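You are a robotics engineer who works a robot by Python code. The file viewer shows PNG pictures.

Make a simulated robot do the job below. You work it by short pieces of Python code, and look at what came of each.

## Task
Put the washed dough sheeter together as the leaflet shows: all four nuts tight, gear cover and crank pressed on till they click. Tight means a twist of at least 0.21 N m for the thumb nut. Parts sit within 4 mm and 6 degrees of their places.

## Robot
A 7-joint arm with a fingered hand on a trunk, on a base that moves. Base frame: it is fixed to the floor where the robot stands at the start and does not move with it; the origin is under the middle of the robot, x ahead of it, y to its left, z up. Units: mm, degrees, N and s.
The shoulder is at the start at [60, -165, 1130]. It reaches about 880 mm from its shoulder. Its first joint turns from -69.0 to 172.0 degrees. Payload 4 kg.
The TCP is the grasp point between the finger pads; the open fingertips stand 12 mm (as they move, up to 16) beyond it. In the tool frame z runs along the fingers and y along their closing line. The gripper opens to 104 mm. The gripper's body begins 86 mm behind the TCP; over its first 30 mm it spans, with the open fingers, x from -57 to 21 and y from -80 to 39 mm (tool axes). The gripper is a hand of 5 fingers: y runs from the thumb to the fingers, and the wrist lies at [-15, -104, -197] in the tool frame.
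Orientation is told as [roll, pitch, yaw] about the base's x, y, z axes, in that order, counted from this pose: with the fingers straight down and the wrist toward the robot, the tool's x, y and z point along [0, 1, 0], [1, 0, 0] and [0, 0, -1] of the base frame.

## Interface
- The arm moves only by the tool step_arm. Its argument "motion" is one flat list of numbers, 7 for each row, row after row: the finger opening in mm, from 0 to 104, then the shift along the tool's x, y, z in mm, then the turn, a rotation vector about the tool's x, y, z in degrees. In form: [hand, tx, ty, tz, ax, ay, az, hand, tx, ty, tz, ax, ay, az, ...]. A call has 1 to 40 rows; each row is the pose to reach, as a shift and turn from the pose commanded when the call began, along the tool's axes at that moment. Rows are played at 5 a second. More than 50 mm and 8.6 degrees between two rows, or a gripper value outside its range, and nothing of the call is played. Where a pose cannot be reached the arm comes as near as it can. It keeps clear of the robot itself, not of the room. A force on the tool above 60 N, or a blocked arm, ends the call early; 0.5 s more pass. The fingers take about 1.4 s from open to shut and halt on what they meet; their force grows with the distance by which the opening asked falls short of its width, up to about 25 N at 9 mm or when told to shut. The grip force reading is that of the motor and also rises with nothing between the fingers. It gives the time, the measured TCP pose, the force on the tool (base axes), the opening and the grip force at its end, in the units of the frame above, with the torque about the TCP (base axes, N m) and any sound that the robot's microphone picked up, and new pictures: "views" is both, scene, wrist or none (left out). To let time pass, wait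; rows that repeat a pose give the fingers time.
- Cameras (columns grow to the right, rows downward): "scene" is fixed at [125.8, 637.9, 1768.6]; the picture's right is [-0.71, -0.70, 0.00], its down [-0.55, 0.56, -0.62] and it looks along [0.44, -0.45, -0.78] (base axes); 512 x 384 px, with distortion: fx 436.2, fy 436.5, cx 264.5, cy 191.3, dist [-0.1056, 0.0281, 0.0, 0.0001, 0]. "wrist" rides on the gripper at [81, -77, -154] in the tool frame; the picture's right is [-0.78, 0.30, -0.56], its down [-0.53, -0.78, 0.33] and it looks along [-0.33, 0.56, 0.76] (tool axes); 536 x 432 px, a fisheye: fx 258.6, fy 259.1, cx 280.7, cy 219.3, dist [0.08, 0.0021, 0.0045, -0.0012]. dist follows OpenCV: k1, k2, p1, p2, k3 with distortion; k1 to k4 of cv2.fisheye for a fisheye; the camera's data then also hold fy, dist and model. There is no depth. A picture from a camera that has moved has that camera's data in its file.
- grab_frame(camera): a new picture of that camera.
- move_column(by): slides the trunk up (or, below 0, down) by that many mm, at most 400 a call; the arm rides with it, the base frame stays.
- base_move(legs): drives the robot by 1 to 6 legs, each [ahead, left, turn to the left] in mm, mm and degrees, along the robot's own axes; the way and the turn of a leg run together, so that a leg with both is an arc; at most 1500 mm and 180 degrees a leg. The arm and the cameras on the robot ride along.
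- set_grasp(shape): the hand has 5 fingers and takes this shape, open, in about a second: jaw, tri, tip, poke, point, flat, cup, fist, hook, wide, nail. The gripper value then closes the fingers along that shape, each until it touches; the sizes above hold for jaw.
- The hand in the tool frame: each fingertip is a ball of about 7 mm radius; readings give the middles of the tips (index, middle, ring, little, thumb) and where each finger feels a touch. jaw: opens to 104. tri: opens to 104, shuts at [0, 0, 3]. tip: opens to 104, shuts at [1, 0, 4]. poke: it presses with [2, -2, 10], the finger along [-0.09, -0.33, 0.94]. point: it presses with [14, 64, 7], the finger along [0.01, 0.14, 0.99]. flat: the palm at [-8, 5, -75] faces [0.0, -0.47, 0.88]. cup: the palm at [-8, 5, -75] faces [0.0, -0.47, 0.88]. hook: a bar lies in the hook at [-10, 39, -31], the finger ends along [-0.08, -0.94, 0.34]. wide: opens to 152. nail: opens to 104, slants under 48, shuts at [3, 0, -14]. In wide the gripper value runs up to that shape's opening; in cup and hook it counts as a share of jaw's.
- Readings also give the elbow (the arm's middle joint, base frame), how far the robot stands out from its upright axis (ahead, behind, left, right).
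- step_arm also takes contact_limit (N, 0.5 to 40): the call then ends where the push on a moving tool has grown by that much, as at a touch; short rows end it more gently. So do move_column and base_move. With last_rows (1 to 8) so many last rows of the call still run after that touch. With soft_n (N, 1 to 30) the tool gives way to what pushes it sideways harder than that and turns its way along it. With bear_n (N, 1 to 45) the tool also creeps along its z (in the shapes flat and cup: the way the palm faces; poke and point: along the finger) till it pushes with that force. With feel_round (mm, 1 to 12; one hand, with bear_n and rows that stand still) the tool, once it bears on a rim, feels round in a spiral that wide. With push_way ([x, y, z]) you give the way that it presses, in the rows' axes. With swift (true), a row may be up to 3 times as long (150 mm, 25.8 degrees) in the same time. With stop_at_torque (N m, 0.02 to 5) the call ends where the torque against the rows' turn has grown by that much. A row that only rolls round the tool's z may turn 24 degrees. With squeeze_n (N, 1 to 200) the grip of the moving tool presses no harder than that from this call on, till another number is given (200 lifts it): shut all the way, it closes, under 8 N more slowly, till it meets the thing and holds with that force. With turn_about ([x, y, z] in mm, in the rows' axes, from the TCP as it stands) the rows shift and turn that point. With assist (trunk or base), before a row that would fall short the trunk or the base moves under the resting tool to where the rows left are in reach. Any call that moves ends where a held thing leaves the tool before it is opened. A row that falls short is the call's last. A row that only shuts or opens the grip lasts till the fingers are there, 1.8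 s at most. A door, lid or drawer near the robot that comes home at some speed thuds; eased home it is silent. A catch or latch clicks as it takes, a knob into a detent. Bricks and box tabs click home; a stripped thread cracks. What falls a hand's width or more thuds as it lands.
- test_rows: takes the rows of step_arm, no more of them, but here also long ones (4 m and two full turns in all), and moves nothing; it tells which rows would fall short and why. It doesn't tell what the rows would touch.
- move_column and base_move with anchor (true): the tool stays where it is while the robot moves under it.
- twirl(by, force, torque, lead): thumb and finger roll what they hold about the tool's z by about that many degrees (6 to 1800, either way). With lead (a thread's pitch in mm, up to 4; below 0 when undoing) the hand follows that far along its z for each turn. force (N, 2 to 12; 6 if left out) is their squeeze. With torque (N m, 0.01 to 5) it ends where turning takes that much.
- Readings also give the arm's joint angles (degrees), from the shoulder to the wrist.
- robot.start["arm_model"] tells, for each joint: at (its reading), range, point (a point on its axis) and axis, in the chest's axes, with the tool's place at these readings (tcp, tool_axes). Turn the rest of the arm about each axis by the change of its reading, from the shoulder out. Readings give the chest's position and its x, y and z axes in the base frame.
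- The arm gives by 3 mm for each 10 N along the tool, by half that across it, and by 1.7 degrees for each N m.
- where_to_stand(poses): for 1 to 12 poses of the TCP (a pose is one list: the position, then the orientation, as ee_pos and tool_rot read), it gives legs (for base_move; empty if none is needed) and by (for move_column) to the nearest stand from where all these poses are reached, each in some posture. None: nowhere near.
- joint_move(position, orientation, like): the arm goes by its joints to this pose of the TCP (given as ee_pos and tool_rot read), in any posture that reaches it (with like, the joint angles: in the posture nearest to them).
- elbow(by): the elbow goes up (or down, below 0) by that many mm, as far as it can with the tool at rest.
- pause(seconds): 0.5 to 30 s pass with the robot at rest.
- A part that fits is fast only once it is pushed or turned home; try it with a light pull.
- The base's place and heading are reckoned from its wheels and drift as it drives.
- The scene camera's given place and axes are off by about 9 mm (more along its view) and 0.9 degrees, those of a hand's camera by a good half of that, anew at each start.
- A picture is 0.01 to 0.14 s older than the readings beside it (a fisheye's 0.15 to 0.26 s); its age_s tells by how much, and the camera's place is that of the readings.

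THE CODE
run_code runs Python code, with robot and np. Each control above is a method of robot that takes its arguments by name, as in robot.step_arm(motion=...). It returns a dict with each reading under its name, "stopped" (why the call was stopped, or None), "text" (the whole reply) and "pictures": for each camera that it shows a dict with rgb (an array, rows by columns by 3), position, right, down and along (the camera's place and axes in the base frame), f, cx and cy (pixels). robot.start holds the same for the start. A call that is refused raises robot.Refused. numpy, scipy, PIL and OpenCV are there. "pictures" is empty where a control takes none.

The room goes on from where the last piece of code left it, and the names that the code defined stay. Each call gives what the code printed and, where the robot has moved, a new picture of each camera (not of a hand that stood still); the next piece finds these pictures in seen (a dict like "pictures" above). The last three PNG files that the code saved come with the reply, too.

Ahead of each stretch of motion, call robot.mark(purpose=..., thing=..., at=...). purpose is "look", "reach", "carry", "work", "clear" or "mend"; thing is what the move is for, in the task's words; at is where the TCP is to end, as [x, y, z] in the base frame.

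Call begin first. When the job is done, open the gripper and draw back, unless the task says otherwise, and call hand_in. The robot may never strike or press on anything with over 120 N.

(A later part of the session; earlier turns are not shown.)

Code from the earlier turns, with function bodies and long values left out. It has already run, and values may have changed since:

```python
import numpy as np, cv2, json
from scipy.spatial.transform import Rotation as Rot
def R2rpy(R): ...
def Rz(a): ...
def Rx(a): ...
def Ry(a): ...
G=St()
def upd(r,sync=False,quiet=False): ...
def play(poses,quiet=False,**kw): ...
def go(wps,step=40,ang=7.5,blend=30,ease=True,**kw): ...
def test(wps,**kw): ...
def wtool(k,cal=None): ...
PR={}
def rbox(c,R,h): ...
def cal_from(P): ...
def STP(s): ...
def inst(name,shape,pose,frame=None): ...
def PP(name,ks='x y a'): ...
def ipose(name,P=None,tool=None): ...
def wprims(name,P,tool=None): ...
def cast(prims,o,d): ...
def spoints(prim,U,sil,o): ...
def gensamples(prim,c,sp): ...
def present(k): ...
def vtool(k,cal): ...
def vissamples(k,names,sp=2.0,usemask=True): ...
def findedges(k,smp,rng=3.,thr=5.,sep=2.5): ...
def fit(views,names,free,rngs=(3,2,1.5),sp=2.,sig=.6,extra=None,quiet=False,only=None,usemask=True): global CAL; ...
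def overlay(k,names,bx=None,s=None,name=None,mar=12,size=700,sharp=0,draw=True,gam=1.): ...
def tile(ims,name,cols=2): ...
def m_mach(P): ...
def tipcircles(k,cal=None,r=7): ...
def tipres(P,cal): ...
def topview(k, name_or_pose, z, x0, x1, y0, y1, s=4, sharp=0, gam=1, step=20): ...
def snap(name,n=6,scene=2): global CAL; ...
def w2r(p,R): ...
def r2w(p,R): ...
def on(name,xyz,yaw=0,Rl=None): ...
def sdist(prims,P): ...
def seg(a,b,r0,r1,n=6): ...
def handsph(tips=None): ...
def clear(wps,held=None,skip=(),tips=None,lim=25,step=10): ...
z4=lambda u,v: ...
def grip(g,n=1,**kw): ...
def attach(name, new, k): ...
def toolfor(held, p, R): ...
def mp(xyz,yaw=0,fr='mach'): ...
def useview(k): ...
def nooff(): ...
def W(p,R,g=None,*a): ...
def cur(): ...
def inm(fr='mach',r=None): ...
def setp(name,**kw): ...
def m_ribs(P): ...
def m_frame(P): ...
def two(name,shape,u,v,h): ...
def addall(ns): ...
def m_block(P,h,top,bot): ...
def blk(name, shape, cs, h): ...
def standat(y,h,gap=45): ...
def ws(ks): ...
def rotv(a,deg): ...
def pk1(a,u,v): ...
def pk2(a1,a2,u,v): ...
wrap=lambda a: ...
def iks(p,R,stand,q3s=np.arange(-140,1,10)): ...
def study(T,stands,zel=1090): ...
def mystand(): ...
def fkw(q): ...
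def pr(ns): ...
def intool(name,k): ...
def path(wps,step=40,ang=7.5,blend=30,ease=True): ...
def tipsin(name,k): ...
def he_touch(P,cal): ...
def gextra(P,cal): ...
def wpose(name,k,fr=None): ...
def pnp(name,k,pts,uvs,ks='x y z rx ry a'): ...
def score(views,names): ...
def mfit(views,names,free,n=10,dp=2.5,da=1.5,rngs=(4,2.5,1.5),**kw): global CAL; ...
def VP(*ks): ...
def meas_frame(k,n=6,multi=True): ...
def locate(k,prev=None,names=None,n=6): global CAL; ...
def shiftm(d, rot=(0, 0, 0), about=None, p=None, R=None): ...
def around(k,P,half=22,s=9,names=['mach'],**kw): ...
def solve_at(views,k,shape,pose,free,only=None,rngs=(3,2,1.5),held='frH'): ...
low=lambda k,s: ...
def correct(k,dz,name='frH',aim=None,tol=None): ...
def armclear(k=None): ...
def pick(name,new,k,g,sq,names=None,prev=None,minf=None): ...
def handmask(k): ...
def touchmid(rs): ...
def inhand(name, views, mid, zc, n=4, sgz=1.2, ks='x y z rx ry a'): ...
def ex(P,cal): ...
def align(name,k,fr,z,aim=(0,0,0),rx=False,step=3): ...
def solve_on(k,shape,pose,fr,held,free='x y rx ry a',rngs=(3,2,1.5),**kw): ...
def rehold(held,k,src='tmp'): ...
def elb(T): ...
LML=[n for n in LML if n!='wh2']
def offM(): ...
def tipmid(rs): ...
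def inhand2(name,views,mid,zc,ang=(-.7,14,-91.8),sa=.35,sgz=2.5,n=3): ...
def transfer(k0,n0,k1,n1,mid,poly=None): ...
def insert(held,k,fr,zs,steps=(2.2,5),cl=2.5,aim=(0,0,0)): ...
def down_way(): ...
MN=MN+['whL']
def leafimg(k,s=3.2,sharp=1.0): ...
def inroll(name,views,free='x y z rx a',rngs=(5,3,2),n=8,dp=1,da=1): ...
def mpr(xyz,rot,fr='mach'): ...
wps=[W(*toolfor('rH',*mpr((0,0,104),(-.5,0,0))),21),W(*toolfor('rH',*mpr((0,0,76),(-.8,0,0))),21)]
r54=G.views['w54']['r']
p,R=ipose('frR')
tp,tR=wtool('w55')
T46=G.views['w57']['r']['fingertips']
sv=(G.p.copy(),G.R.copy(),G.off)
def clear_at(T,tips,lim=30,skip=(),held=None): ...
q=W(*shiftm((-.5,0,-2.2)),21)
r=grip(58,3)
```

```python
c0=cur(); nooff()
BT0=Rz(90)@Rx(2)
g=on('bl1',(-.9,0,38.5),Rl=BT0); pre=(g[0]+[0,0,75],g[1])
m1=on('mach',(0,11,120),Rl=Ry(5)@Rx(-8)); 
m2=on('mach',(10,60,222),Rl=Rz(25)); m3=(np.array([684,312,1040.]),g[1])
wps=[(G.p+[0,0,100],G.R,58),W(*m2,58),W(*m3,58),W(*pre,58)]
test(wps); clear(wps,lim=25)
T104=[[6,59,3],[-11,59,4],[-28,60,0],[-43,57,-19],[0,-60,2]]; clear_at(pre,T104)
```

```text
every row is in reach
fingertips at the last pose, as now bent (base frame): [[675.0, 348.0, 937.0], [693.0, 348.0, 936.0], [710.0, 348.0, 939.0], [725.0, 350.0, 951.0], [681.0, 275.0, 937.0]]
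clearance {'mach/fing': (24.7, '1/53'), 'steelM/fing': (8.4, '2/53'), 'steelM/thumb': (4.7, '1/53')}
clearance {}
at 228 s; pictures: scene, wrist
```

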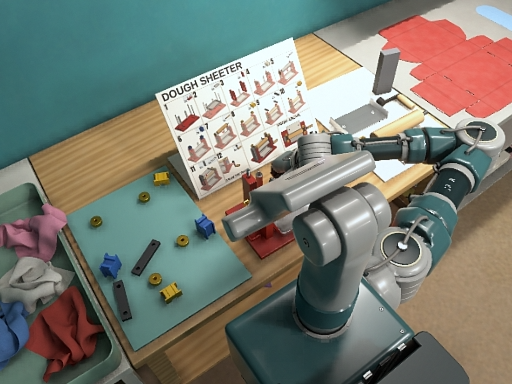

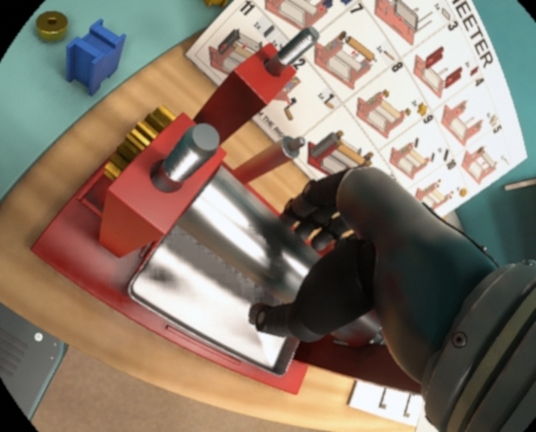

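```python
robot.mark(purpose='reach',thing='first blue bearing block',at=list(map(float,W(*g)[0])))
r=go(wps,step=40)
r=robot.set_grasp(shape='tri'); upd(r); G.grip=104
print(r['elbow'],armclear())
snap('w74',6); locate('w74',None,LML+['steelM'],n=5)
setp('nutA',x=PR['nutA.x']-2,y=PR['nutA.y']+4); setp('nutB',x=PR['nutB.x']-2,y=PR['nutB.y']+4)
fit(['w74'],['nutA','nutB'],PP('nutA','x y')+PP('nutB','x y'),rngs=(5,4,3,2,1.5))
fit(['w74'],['bl1'],PP('bl1'),rngs=(2,1.5))
im=overlay('w74',['bl1','nutA','nutB','ye1','barB','gmat','frL','mach'],(60,60,400,400),2.8,name='a.png')
```

```text
time_s:232.6 | ee_pos:[680.7, 311.2, 940.5] | tool_rot:[1.9, -0.2, 89.1] | ft_force:[2.0, 0.1, 0.9] | torque:[-0.02, 0.01, 0.03] | finger_gap:58.5 | grip_force:0.0 | joint angles:[83.3, 42.1, -80.2, 97.9, 113.5, -70.8, -46.9]   {"joints allow a turn about the tool's z of": [200.0, -140.0]}
time_s:233.5 | ee_pos:[680.8, 311.4, 940.7] | tool_rot:[1.9, -0.2, 89.1] | ft_force:[0.0, 0.3, 0.3] | torque:[-0.01, 0.0, -0.03] | finger_gap:98.6 | grip_force:0.0 | joint angles:[83.3, 42.1, -80.1, 97.9, 113.5, -70.8, -46.9]   
[460.2, -1.9, 1106.7] {'mach': 49, 'frR': 68}
w74 [-0.51  2.3   0.05 -0.18  0.    0.04] [5.19, 5.19, 5.17, 3.5, 3.44]
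nutA.x=701.19(0.35) nutA.y=373.41(0.37) nutB.x=663.28(0.40) nutB.y=487.84(0.58)
{'w74': (135, 0.26)}
bl1.x=684.31(0.21) bl1.y=308.77(0.18) bl1.a=-0.45(0.60)
{'w74': (279, 0.36)}
at 234 s; pictures: scene, wrist, a.png
```

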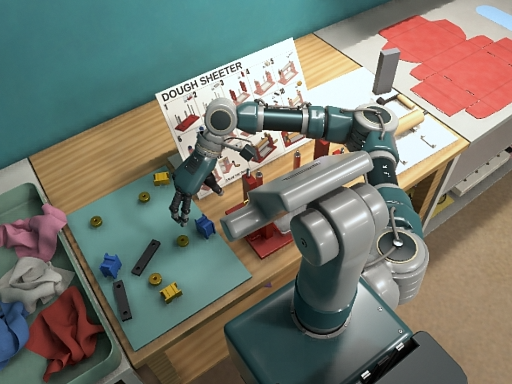

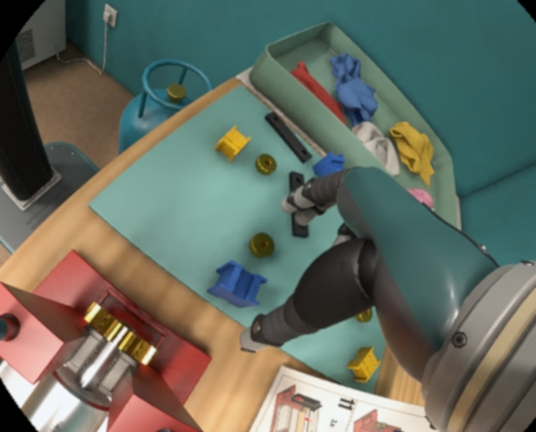

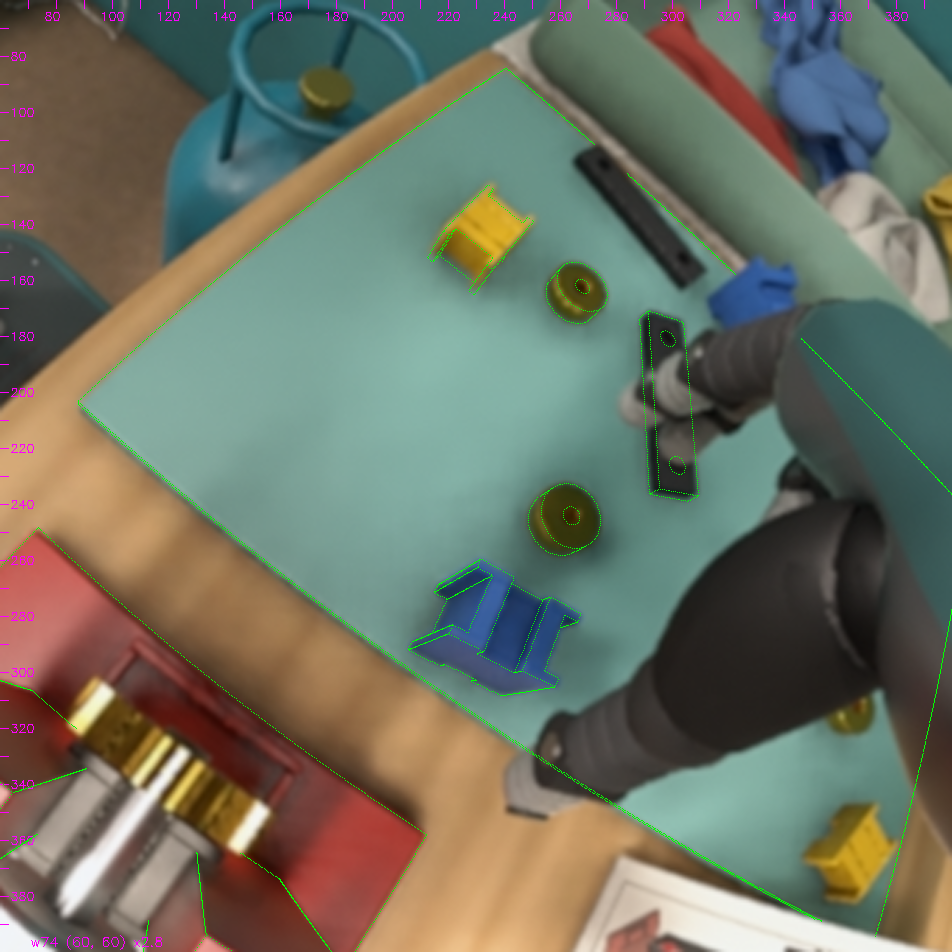

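```python
useview('w74')
g=on('bl1',(-.9,0,38.5),Rl=BT0)
r=go([W(g[0]+[0,0,40],g[1],46),W(*g,46)],step=10,contact_limit=4)
print(r['elbow'],armclear())
snap('w75',4); locate('w75','w74',LML+['steelM'],n=2); print(tipsin('bl1','w75')[[0,1,4]])
im=overlay('w75',['bl1','nutA','gmat'],(200,190,340,340),5,name='a.png')
```

```text
offset [-0.6   1.81 -2.29] [ 0.02 -0.05 -0.18]
time_s:236.9 | ee_pos:[683.1, 310.0, 868.8] | tool_rot:[1.9, -0.2, 89.1] | ft_force:[0.7, -0.5, 0.3] | torque:[0.01, -0.04, -0.01] | finger_gap:46.2 | grip_force:0.0 | joint angles:[76.6, 41.7, -83.1, 96.1, 109.4, -65.2, -51.6]   {"joints allow a turn about the tool's z of": [190.0, -140.0]}
[454.8, -0.3, 1075.6] {'mach': 27, 'frR': 42, 'frL': 45}
w75 [-1.28  1.33  0.78 -0.34  0.18  0.06] [4.98, 3.83]
[[ -9.76  30.33  36.58]
 [  8.8   30.65  35.3 ]
 [ -0.48 -29.91  37.46]]
at 237 s; pictures: scene, wrist, a.png
```

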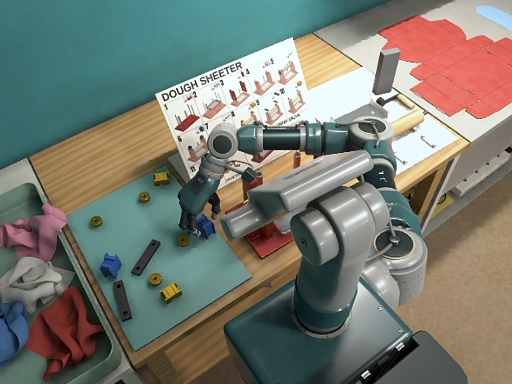

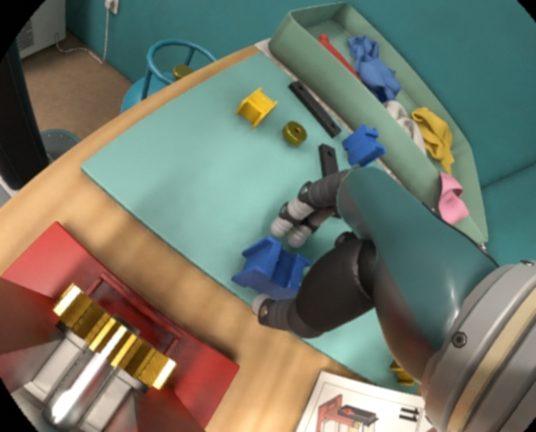

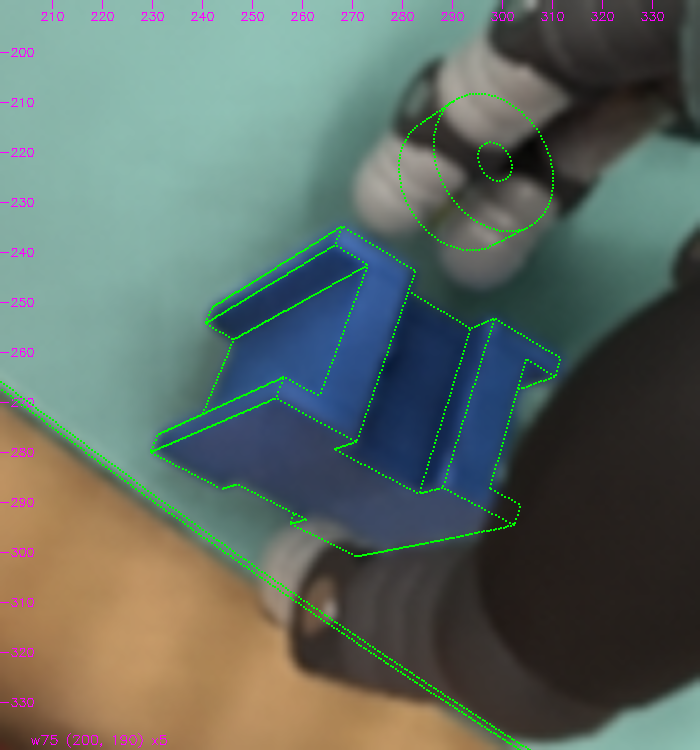

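```python
im=overlay('w75',['bl1'],(220,225,320,315),9,name='b.png',draw=False,sharp=1,gam=.6)
G.p=G.p+[0,0,-3]
r=pick('bl1','bH','w76',16,10,prev='w75',names=LML+['steelM'])
LML=[n for n in LML if n!='bl1']
print(r['touch'])
im=overlay('w76',['bH'],(200,190,340,340),5,name='a.png')
```

```text
time_s:238.6 | ee_pos:[683.0, 309.9, 868.9] | tool_rot:[1.9, -0.2, 89.1] | ft_force:[0.0, -0.1, -0.2] | torque:[0.01, 0.04, 0.02] | finger_gap:22.8 | grip_force:9.6 | joint angles:[76.6, 41.7, -83.1, 96.2, 109.4, -65.2, -51.6]   {'mean force': [0.07, 0.34, 0.07], 'touch': [[8.5, 12.0, 4.1], [-9.0, 11.6, 4.2], None, None, [0.3, -15.8, 3.0]], "joints allow a turn about the tool's z of": [190.0, -140.0]}
[[9.6, 15.4, 3.9], [-9.2, 17.0, 3.9], [-25.2, -6.7, -63.7], [-36.3, -8.0, -68.3], [0.2, -20.9, 2.7]]
w76 [-0.43  1.7  -0.39 -0.32  0.12  0.07] [4.97]
bl1g.x=684.54(0.16) bl1g.y=307.21(0.20) bl1g.a=0.90(0.58)
{'w76': (271, 0.49)}
[[ -9.17  18.    35.51]
 [  9.66  19.08  34.84]
 [ -0.73 -18.55  36.43]]
[-2.28, -1.32, -39.07, 0.04, -2.05, -88.43]
[[8.5, 12.0, 4.1], [-9.0, 11.6, 4.2], None, None, [0.3, -15.8, 3.0]]
at 239 s; pictures: scene, wrist, b.png, a.png
```

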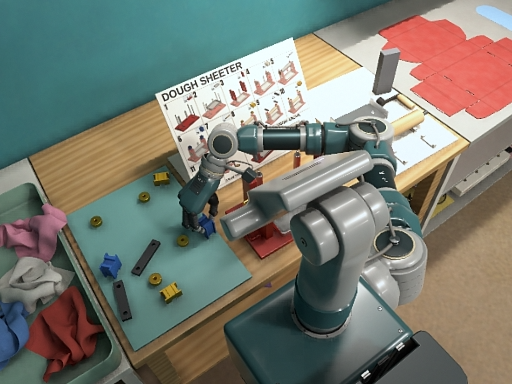

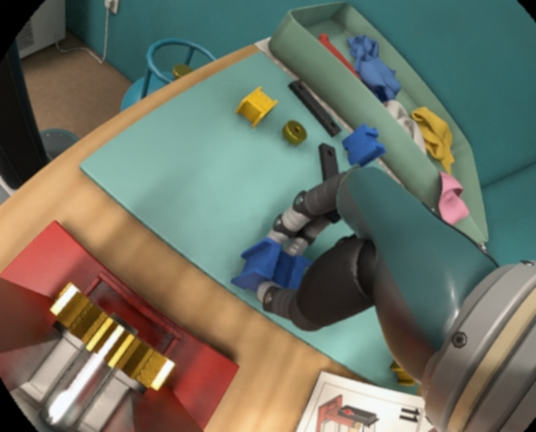

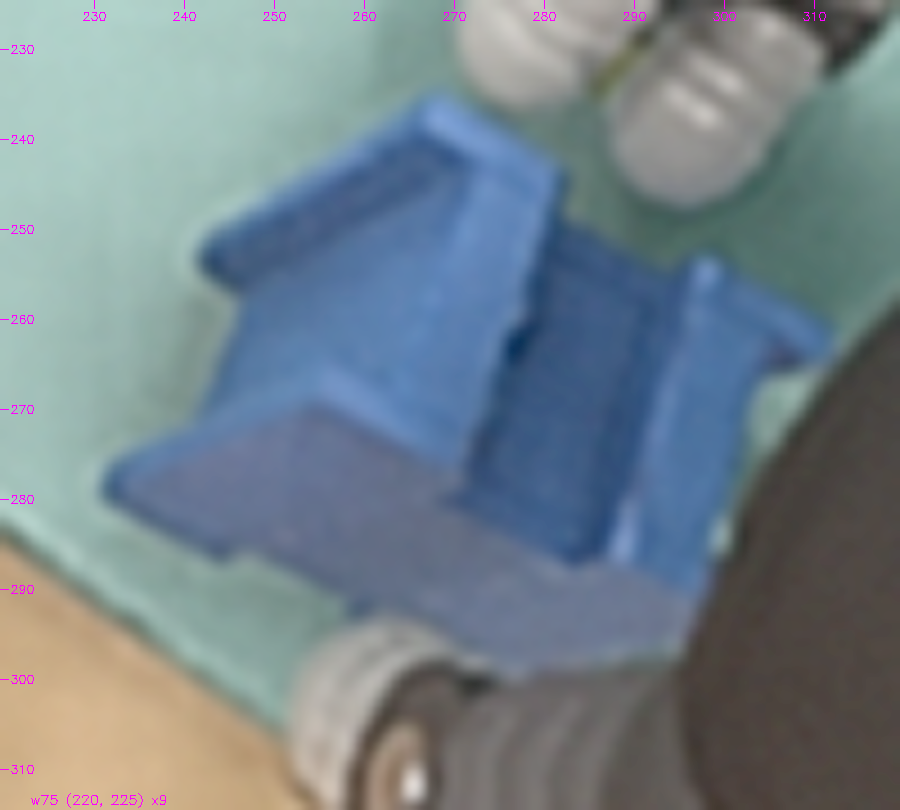

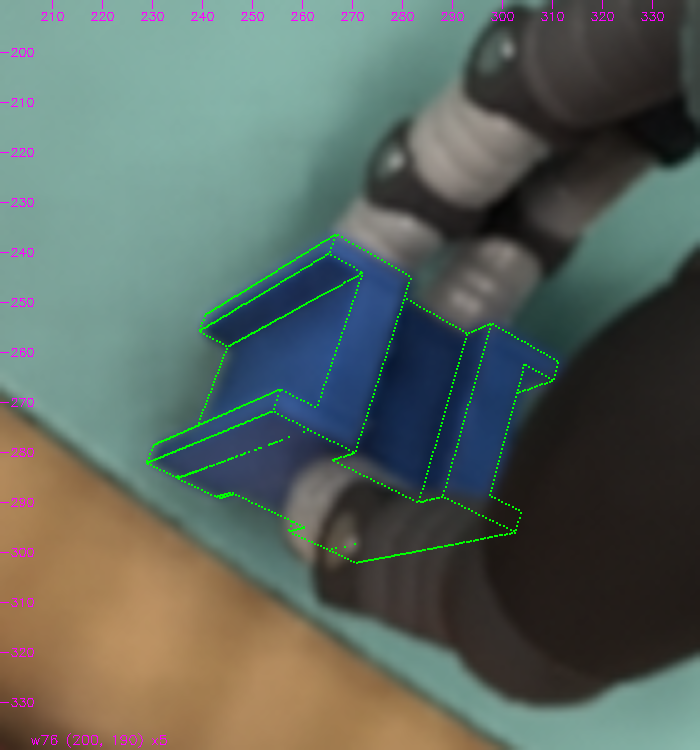

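```python
G.p=G.p+[0,0,3]; G.views['w76']['cmd']=(G.p.copy(),G.R.copy()); print(G.p,G.last['ee_pos'])
offM(); G.off=(np.array([-.8,1.,0.]),np.eye(3))
a=toolfor('bH',*mp((0,0,192),0,'frL')); b_=toolfor('bH',*mp((0,0,160),0,'frL'))
wps=[(G.p+[0,0,200],G.R,16),W(*a),W(*b_)]
clear(wps,held='bH',lim=18); test(wps)
robot.mark(purpose='carry',thing='first blue bearing block',at=list(map(float,W(*toolfor('bH',*mp((0,0,88),0,'frL')))[0])))
r=go(wps,step=30,blend=25)
MN=MN+['steelM']
snap('w77',6); locate('w77',None,n=4)
print(wpose('bH','w77','frL'))
im=overlay('w77',['bH','frL','mach'],(170,190,330,350),5,name='a.png')
```

```text
[681.44 309.62 868.99] [683.0, 309.9, 868.9]
clearance {'mach/held': (13.7, '36/37'), 'gmat/held': (11.5, '1/37'), 'frL/held': (8.6, '37/37')}
every row is in reach
fingertips at the last pose, as now bent (base frame): [[595.0, 225.0, 1028.0], [613.0, 222.0, 1027.0], [625.0, 194.0, 1094.0], [636.0, 191.0, 1098.0], [595.0, 187.0, 1028.0]]
time_s:241.8 | ee_pos:[600.5, 206.7, 1031.7] | tool_rot:[2.2, -0.3, 77.0] | ft_force:[0.4, 0.3, 0.3] | torque:[-0.01, 0.01, 0.07] | finger_gap:21.4 | grip_force:9.7 | joint angles:[90.9, 65.0, -73.9, 112.0, 121.2, -77.3, -38.0]   {'touch': [[8.5, 11.6, 3.9], [-8.9, 11.2, 3.7], None, None, [0.0, -15.5, 3.4]], "joints allow a turn about the tool's z of": [210.0, -140.0]}
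w77 [ 0.71  1.11  3.87 -0.1   0.06 -0.07] [4.84, 4.83, 4.83, 3.55]
[  1.09   0.76 162.45   0.27   0.12  -0.04]
at 242 s; pictures: scene, wrist, a.png
```

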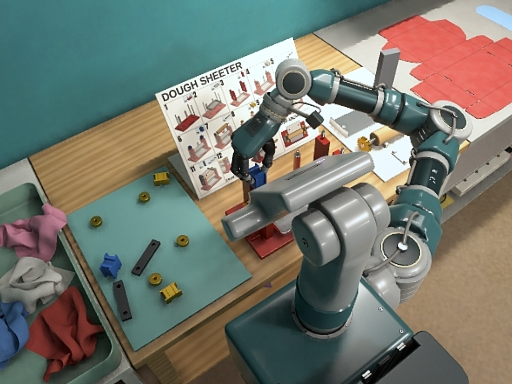

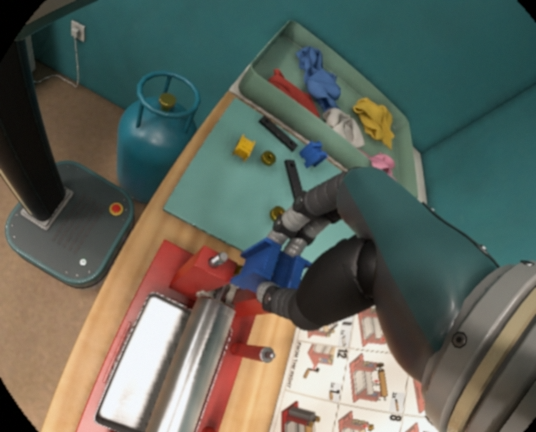

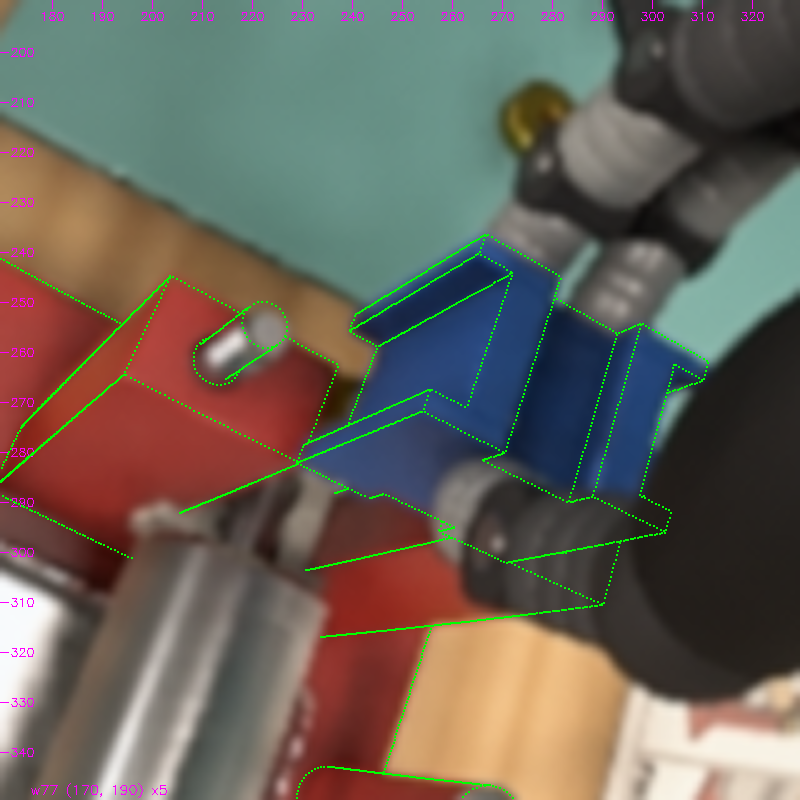

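```python
rs=[G.views[k]['r'] for k in('w76','w77')]; print(touchmid(rs),tipmid(rs))
G.views['w76']['inst']=[n if n!='bl1g' else 'bH' for n in G.views['w76']['inst']]
inhand2('bH',['w76','w77'],tipmid(rs)-.8,35,ang=(0,-2,-89.5),sa=.8,n=4)
print(wpose('bH','w77','frL'),tipsin('bH','w77')[[0,1,4]], wpose('bH','w76','tab'))
tile([overlay('w77',['bH','frL','mach'],(205,225,315,315),7,sharp=1,gam=.65,draw=d) for d in(True,False)],'a.png')
```

```text
-2.0250000000000004 -2.3499999999999996
bH.x=-2.69(0.28) bH.y=-1.23(0.29) bH.z=-38.70(0.55) bH.rx=0.33(0.32) bH.ry=-2.34(0.34) bH.a=-89.34(0.37)
{'w76': (254, 0.46), 'w77': (230, 0.32)}
scores [np.float32(3.86), np.float32(3.85), np.float32(3.85), np.float32(3.85)]
[  1.01   0.36 162.83   0.53  -0.17  -0.95] [[ -9.19  18.41  35.1 ]
 [  9.61  19.79  34.32]
 [ -0.17 -17.99  36.14]] [684.45 306.81   0.38   0.26  -0.29  -0.01]
at 242 s; pictures: a.png
```

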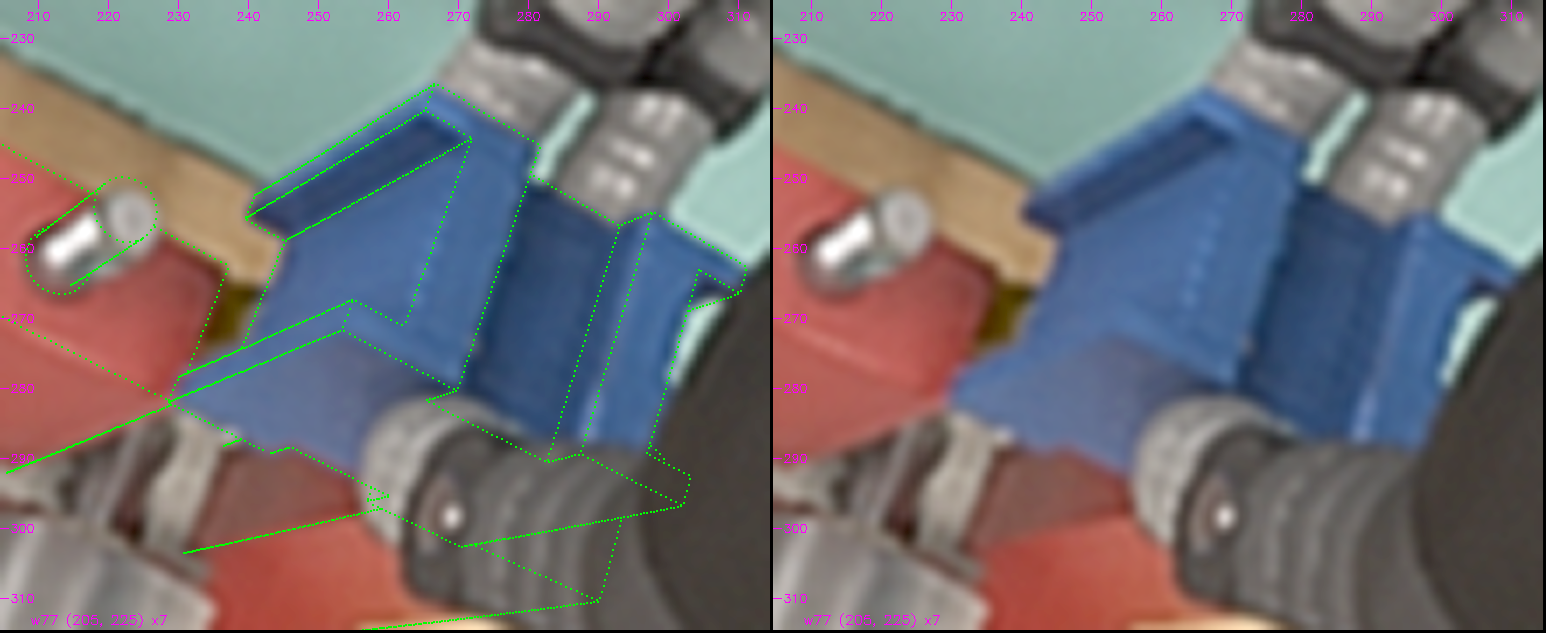

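```python
r=align('bH','w77','frL',154.0,step=4)
snap('w78',6); locate('w78','w77',n=2); print(wpose('bH','w78','frL'))
tile([overlay('w78',['bH','frL','mach'],(205,235,295,315),9,sharp=1,gam=.65,draw=d) for d in(True,False)],'a.png')
```

```text
offset [0.47 1.34 2.46] [ 0.29  0.06 -0.04]
time_s:242.6 | ee_pos:[599.9, 207.5, 1023.2] | tool_rot:[2.1, 0.3, 77.7] | ft_force:[-0.6, 0.0, 0.2] | torque:[0.05, 0.03, -0.01] | finger_gap:21.4 | grip_force:10.3 | joint angles:[90.1, 65.1, -74.2, 112.6, 120.3, -77.0, -38.5]   {'touch': [[8.4, 11.1, 3.8], [-9.8, 11.7, 3.8], None, None, [0.7, -15.4, 2.1]], "joints allow a turn about the tool's z of": [210.0, -140.0]}
w78 [ 0.89  0.94  1.42 -0.17  0.11 -0.05] [4.73, 4.73]
[  0.74   0.08 151.33  -0.2   -0.28  -0.34]
at 243 s; pictures: scene, wrist, a.png
```

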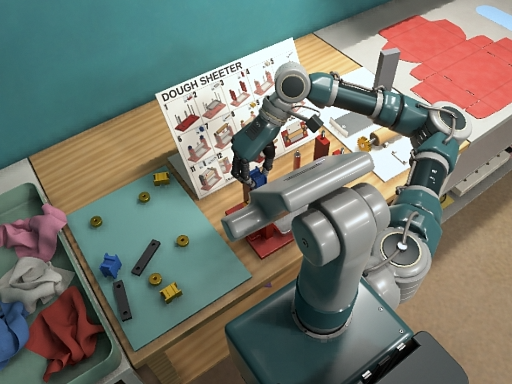

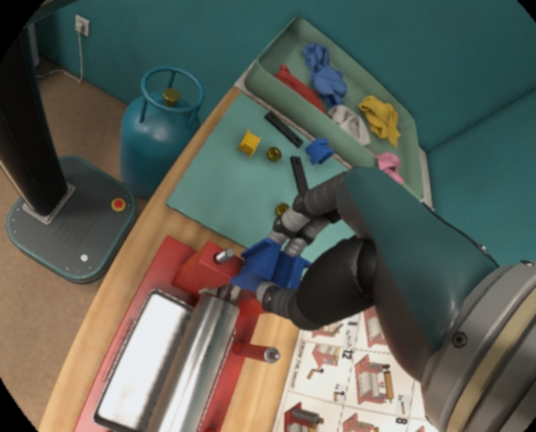

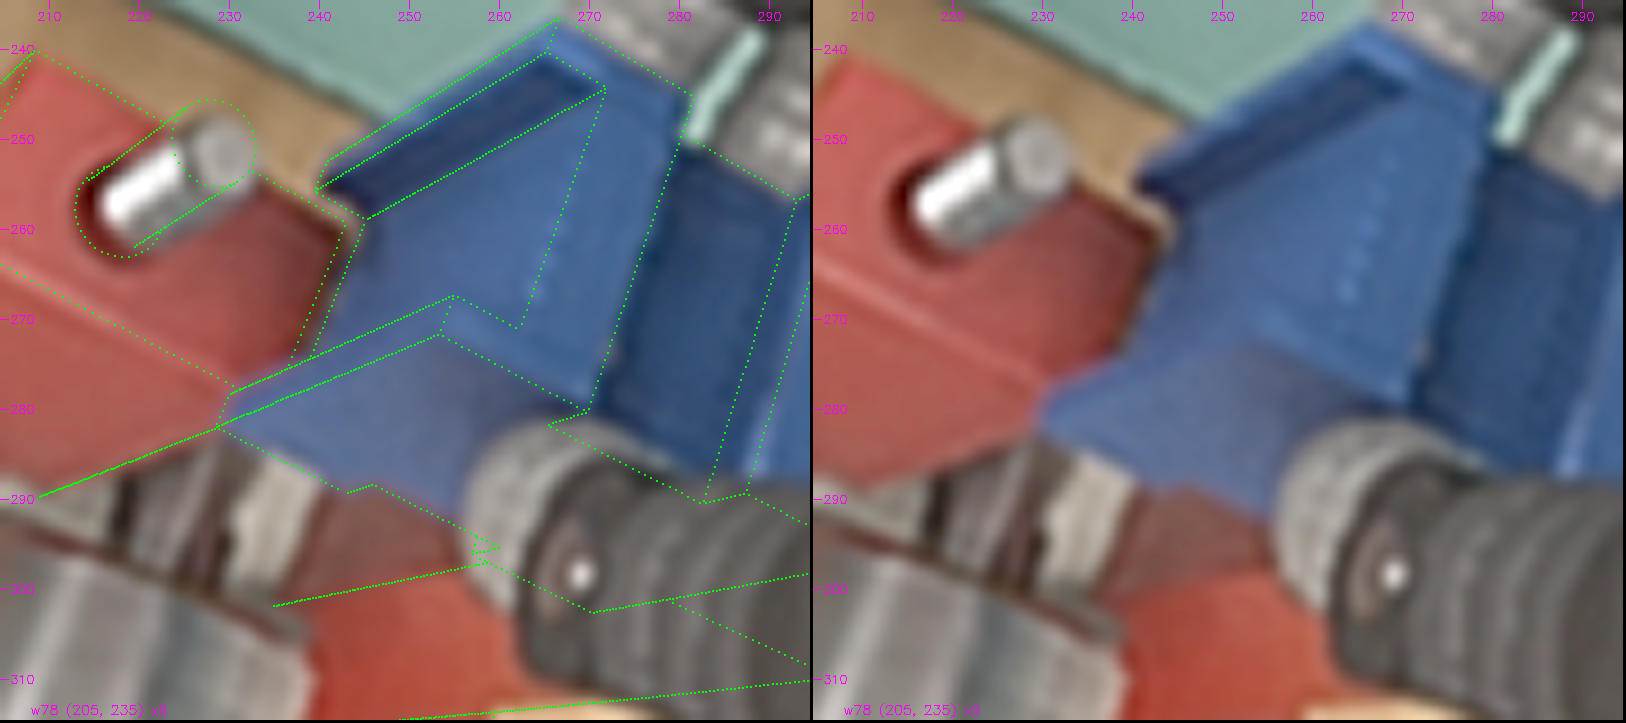

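```python
r=insert('bH','w78','frL',(149.5,141,91),cl=3.5,aim=(.6,0,0))
snap('w79',4); locate('w79','w78',n=2); print(wpose('bH','w79','frL'))
im=overlay('w79',['bH','frL','mach'],(180,180,340,340),5,name='a.png',gam=.7)
```

```text
offset [ 1.07  1.44 -0.21] [ 0.04 -0.17 -0.38]
time_s:246.3 | ee_pos:[601.0, 207.1, 968.0] | tool_rot:[2.4, 0.4, 78.1] | ft_force:[0.4, 0.5, 0.2] | torque:[-0.04, -0.06, 0.02] | finger_gap:21.5 | grip_force:10.2 | joint angles:[85.9, 66.1, -78.8, 113.6, 117.3, -71.3, -42.8] | STOP: stopped in row 15: the force on the tool changed by as much as was asked; the commanded pose now lies on the row's line, as far along as the tool got {'touch': [[9.5, 12.1, 3.5], [-7.0, 12.9, 3.7], None, [-33.8, -4.1, -49.9], [-0.4, -16.3, 3.1]], "joints allow a turn about the tool's z of": [210.0, -150.0], 'stopped in row 15': "the force on the tool changed by as much as was asked; the commanded pose now lies on the row's line, as far along as the tool got"}
[  1.62   1.79 134.05   2.4    0.4   89.53]
w79 [-0.2   1.11 -1.24 -0.12  0.07  0.03] [4.78, 3.14]
[ 0.64  0.38 94.25 -0.19  0.14  0.3 ]
at 246 s; pictures: scene, wrist, a.png
```

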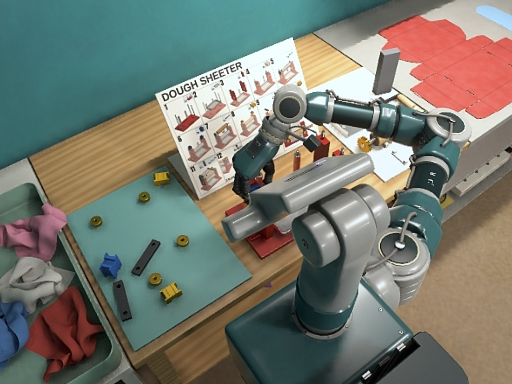

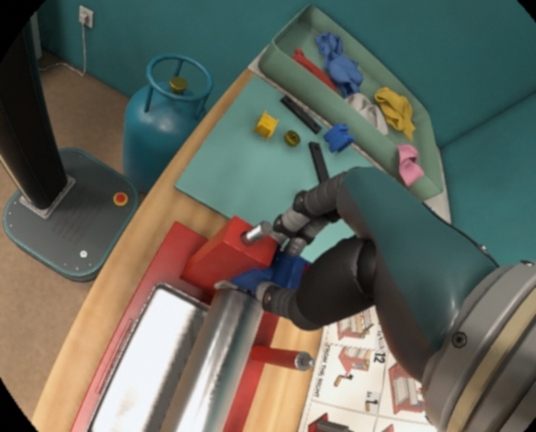

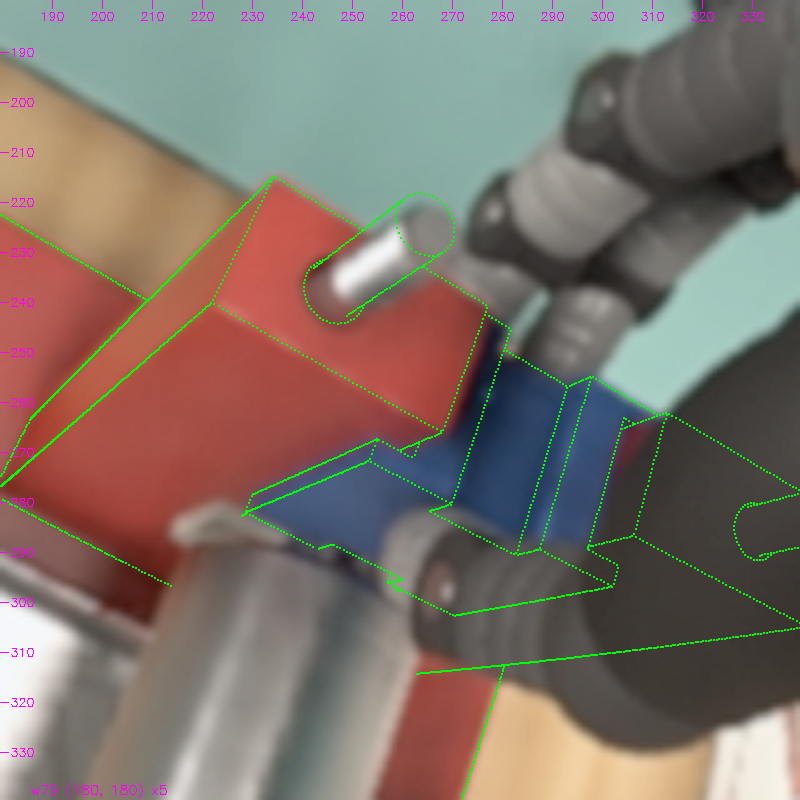

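```python
robot.mark(purpose='clear',thing='first blue bearing block',at=list(map(float,G.p+[0,0,90])))
def release(g=44,dz=(3,6,10,14,18)):
    p,R=G.p.copy(),G.R.copy(); return play([(p+[0,0,z],R,g) for z in dz])
r=release()
G.scene=[n for n in G.scene if n!='bH']; inst('blL','blue',[0,0,81.4,0,0,0],'frL'); G.scene.append('blL')
snap('w80',4); locate('w80','w79',n=1); fit(['w80'],['blL'],PP('blL','z'))
im=overlay('w80',['blL','frL','mach'],(180,200,340,360),5,name='a.png',gam=.7)
```

```text
time_s:247.9 | ee_pos:[601.1, 206.6, 985.7] | tool_rot:[2.5, 0.4, 78.2] | ft_force:[-0.1, 0.0, 0.9] | torque:[-0.01, -0.01, 0.04] | finger_gap:42.0 | grip_force:0.0 | joint angles:[87.3, 65.8, -77.4, 113.2, 118.6, -73.3, -41.6]   {"joints allow a turn about the tool's z of": [210.0, -150.0]}
w80 [-0.66  1.29 -0.76 -0.05  0.12 -0.02] [4.78]
blL.z=82.10(0.46)
{'w80': (121, 0.74)}
at 248 s; pictures: scene, wrist, a.png
```

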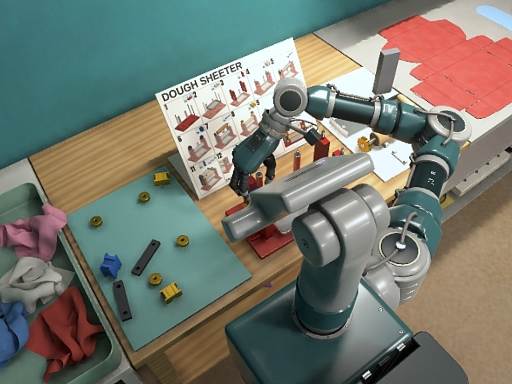

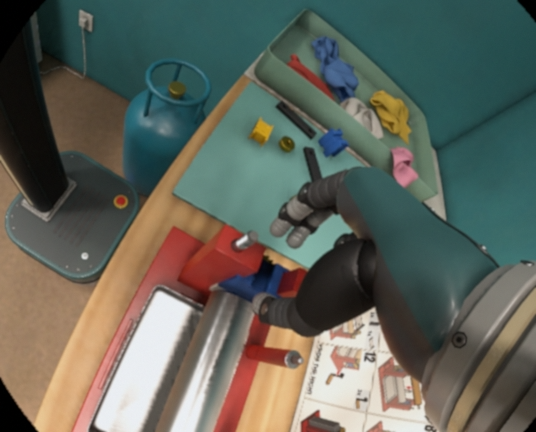

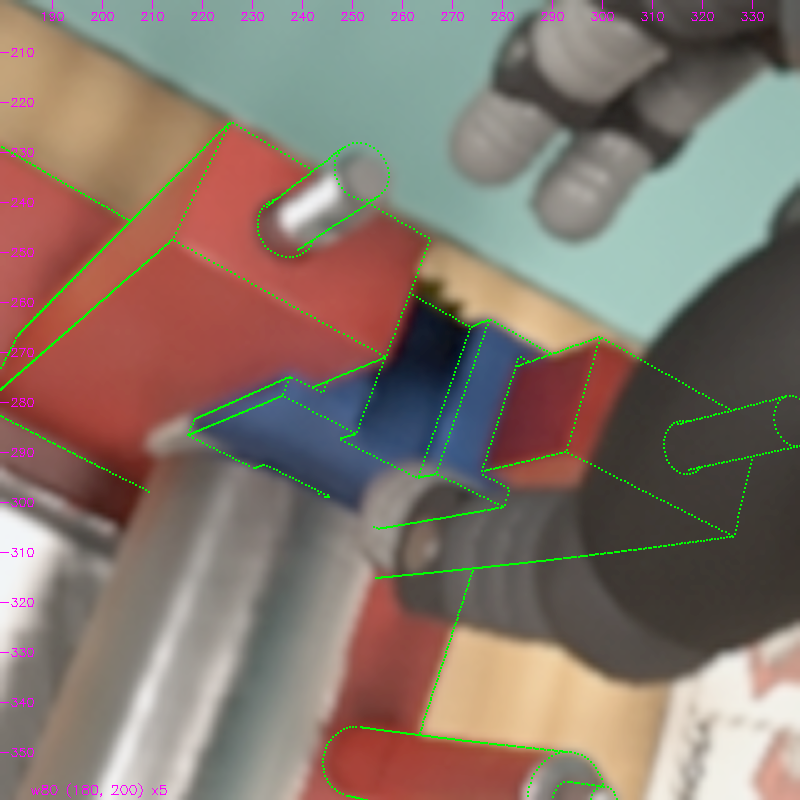

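```python
setp('blL',z=81.6); nooff()
g=on('bl2',(-.9,0,36),Rl=Rz(90)@Rx(-10)); pre=(g[0]+[0,0,60],g[1]); print(R2rpy(g[1]))
wps=[(G.p+[0,0,62],G.R,46),W(np.array([665,340,1040.]),on('mach',(0,0,0),Rl=Rz(70)@Rx(-5))[1],46),W(*pre,46)]
test(wps+[W(*g,46)]); clear(wps+[W(*g,46)],lim=25)
c=[x for x in iks(*g,mystand()) if x[0][5]<0 and x[0][4]>0 and x[2][2]>1000]
for x in c: print(np.round(x[0]).astype(int).tolist(),round(x[1]),np.round(x[2]).astype(int).tolist())
```

```text
[-10.     0.    34.78]
every row is in reach
fingertips at the last pose, as now bent (base frame): [[775.0, 568.0, 857.0], [784.0, 554.0, 861.0], [758.0, 528.0, 924.0], [763.0, 520.0, 931.0], [731.0, 527.0, 861.0]]
clearance {'gmat/fing': (22.6, '53/53'), 'barB/thumb': (21.5, '53/53'), 'bl2/fing': (7.9, '52/53'), 'bl2/thumb': (8.6, '53/53'), 'frL/fing': (15.9, '1/53'), 'frL/thumb': (17.7, '1/53')}
[123, -18, -140, 89, 74, -23, 79] 5 [532, 316, 1290]
[114, -10, -130, 89, 69, -34, 72] 13 [555, 268, 1257]
[106, -4, -120, 89, 64, -44, 65] 19 [569, 233, 1214]
[97, 0, -110, 89, 59, -53, 58] 23 [576, 208, 1167]
[88, 2, -100, 89, 53, -61, 52] 25 [576, 195, 1117]
[79, 3, -90, 89, 47, -69, 45] 26 [569, 192, 1068]
[70, 2, -80, 89, 40, -75, 38] 25 [557, 198, 1020]
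at 248 s; pictures: scene, wrist
```

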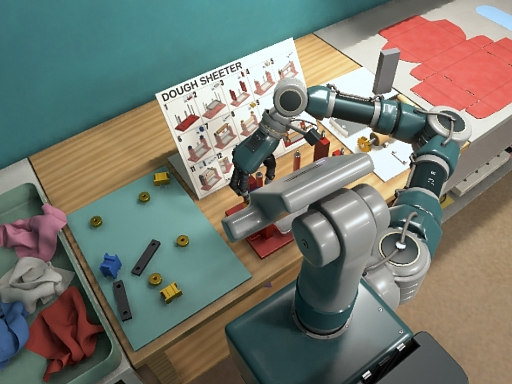

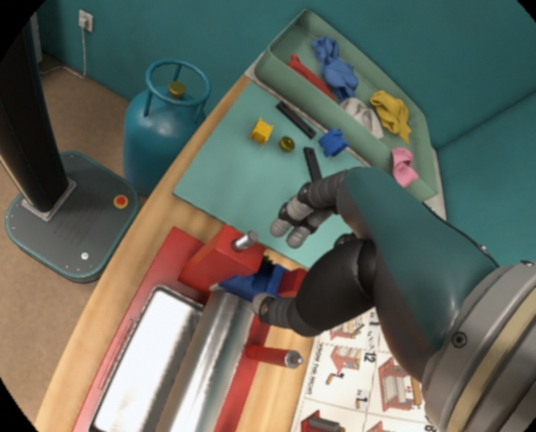

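```python
robot.mark(purpose='reach',thing='second blue bearing block',at=list(map(float,W(*g)[0])))
print(G.last['elbow'])
r=robot.elbow(by=70); upd(r); print(r['elbow'])
pre=(g[0]+[0,0,80],g[1]); wps[-1]=W(*pre,46)
r=go(wps,step=40); print(r['elbow'],armclear())
snap('w81',4); locate('w81',None,LML,n=4)
fit(['w81'],['bl2'],PP('bl2'),rngs=(2,1.5))
im=overlay('w81',['bl2','barB','barA','nutC','nutB','nutD','gmat'],(100,100,400,380),3.2,name='a.png')
```

```text
[336.3, -69.3, 1130.0]
time_s:249.2 | ee_pos:[601.0, 206.6, 985.6] | tool_rot:[2.5, 0.4, 78.2] | ft_force:[-0.4, 0.1, 0.1] | torque:[-0.02, -0.01, 0.01] | finger_gap:42.0 | grip_force:0.1 | joint angles:[88.6, 66.0, -79.3, 113.3, 118.9, -72.6, -42.0]   
[337.7, -71.8, 1132.9]
time_s:252.2 | ee_pos:[756.0, 547.2, 944.2] | tool_rot:[-10.1, -0.1, 34.9] | ft_force:[-1.3, -0.6, 0.8] | torque:[0.03, 0.0, 0.0] | finger_gap:44.5 | grip_force:0.0 | joint angles:[96.4, 3.1, -95.3, 91.9, 61.6, -65.7, 49.1]   {"joints allow a turn about the tool's z of": [90.0, -110.0]}
[571.9, 196.4, 1167.0] {}
w81 [-0.54 -2.44  0.42 -0.1   0.19 -0.03] [5.14, 5.04, 5.03, 3.19]
bl2.x=759.74(0.21) bl2.y=541.43(0.15) bl2.a=-56.14(0.47)
{'w81': (266, 0.4)}
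at 252 s; pictures: scene, wrist, a.png
```

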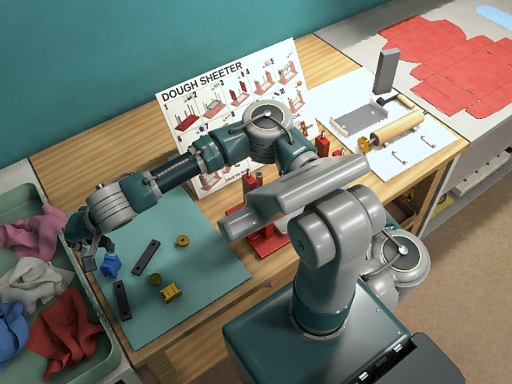

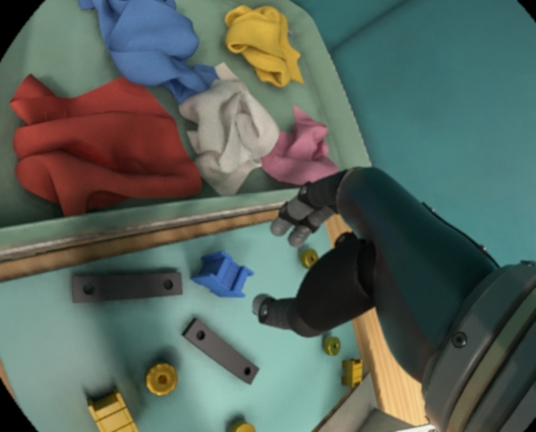

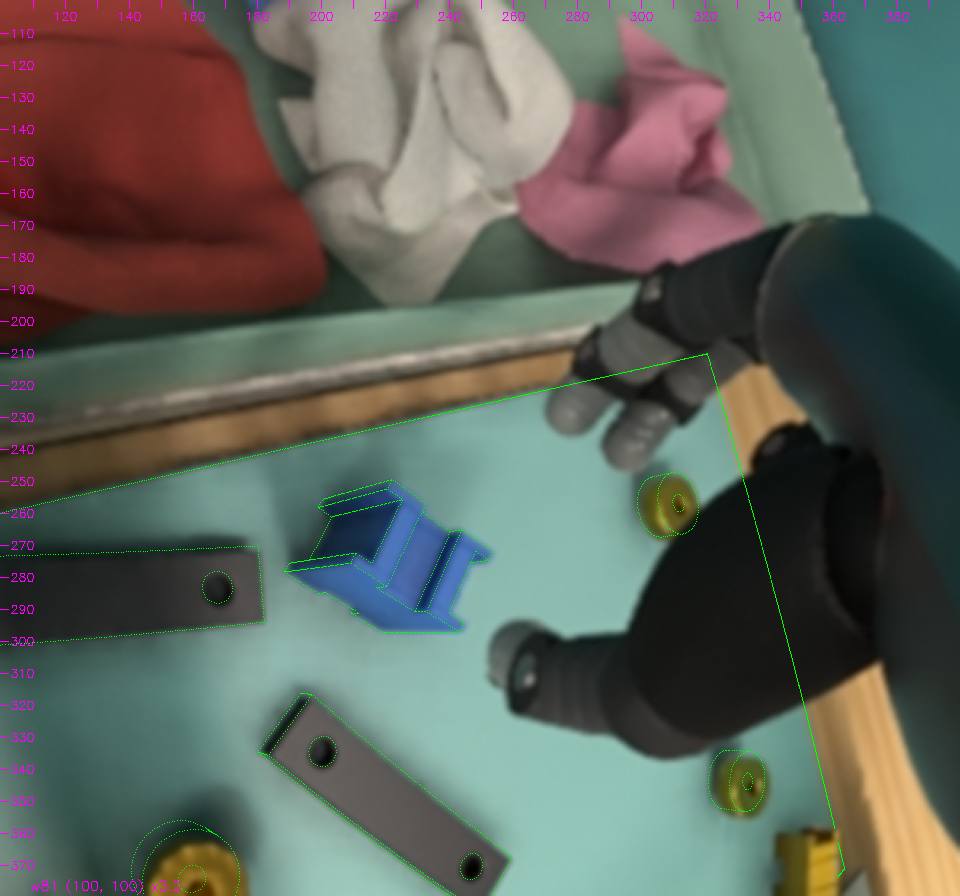

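```python
fit(['w81','w74','w75'],['nutB'],PP('nutB','x y'),rngs=(6,4,3,2,1.5))
useview('w81')
g=on('bl2',(-.9,0,36.5),Rl=Rz(90)@Rx(-10))
r=go([W(*g,46)],step=15,contact_limit=4)
print(r['elbow'],armclear())
snap('w82',4); locate('w82','w81',LML,n=2); print(tipsin('bl2','w82')[[0,1,4]])
im=overlay('w82',['bl2','gmat'],(200,190,340,340),5,name='a.png')
```

```text
nutB.x=663.00(0.22) nutB.y=487.29(0.33)
{'w81': (65, 0.6), 'w74': (63, 0.28), 'w75': (73, 0.49)}
offset [-2.3   1.01 -0.14] [-0.06  0.05  0.18]
time_s:255.8 | ee_pos:[758.0, 544.4, 864.2] | tool_rot:[-9.8, 0.2, 33.8] | ft_force:[0.5, -0.6, 0.6] | torque:[-0.02, 0.0, -0.04] | finger_gap:44.5 | grip_force:0.0 | joint angles:[89.9, 2.1, -101.0, 90.2, 53.7, -61.4, 53.6]   {"joints allow a turn about the tool's z of": [90.0, -110.0]}
[575.1, 200.8, 1124.4] {'mach': 53}
w82 [ 0.3  -0.92  0.07  0.1  -0.09  0.38] [3.35, 3.12]
[[ -8.13  30.75  29.37]
 [  9.47  30.69  33.2 ]
 [  0.27 -30.98  32.38]]
at 256 s; pictures: scene, wrist, a.png
```

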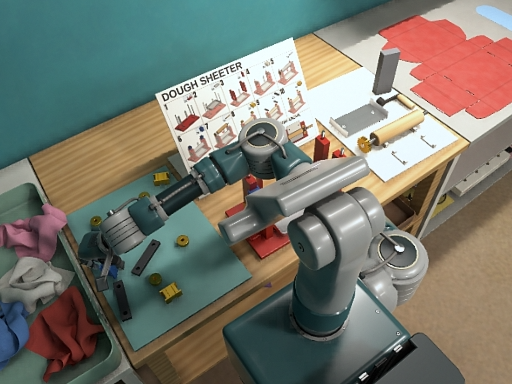

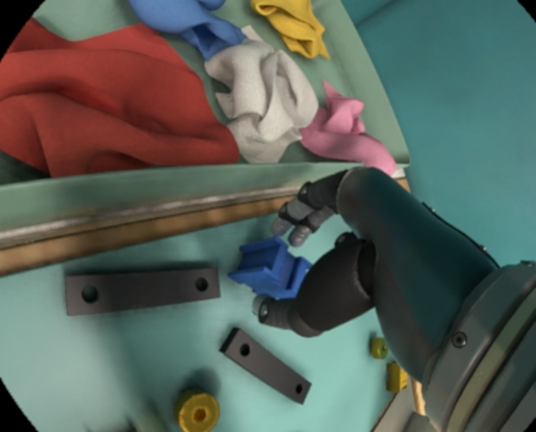

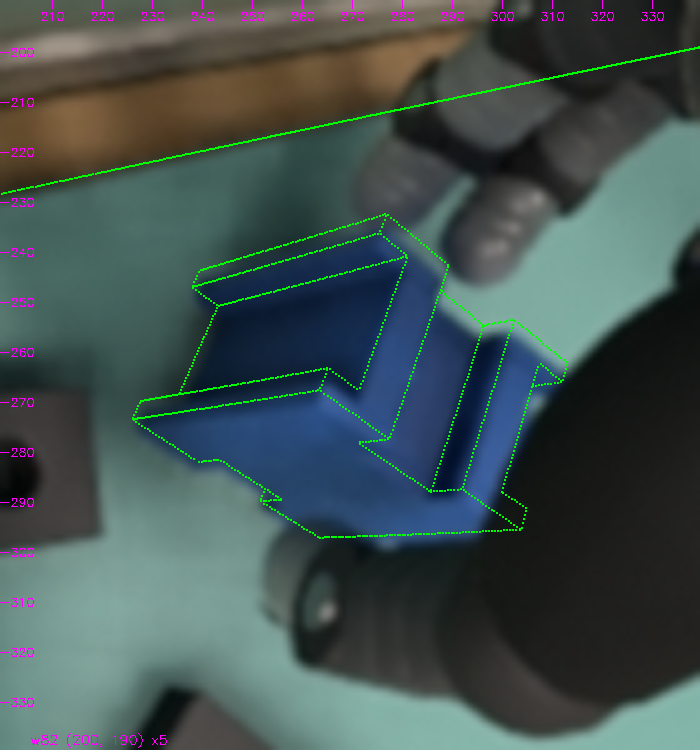

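```python
locate('w82','w81',LML,n=10); print(tipsin('bl2','w82')[[0,1,4]])
im=overlay('w82',['bl2','gmat','barA','barB','nutB'],(60,170,360,430),3.5,name='a.png')
```

```text
w82 [ 1.56  0.33  0.08 -0.06  0.04  0.06] [4.61, 4.31, 3.4, 3.35, 3.26, 3.12, 3.12, 3.03, 2.67, 2.5]
[[ -8.29  32.51  29.26]
 [  9.31  32.37  33.12]
 [ -0.24 -29.25  32.49]]
at 256 s; pictures: a.png
```

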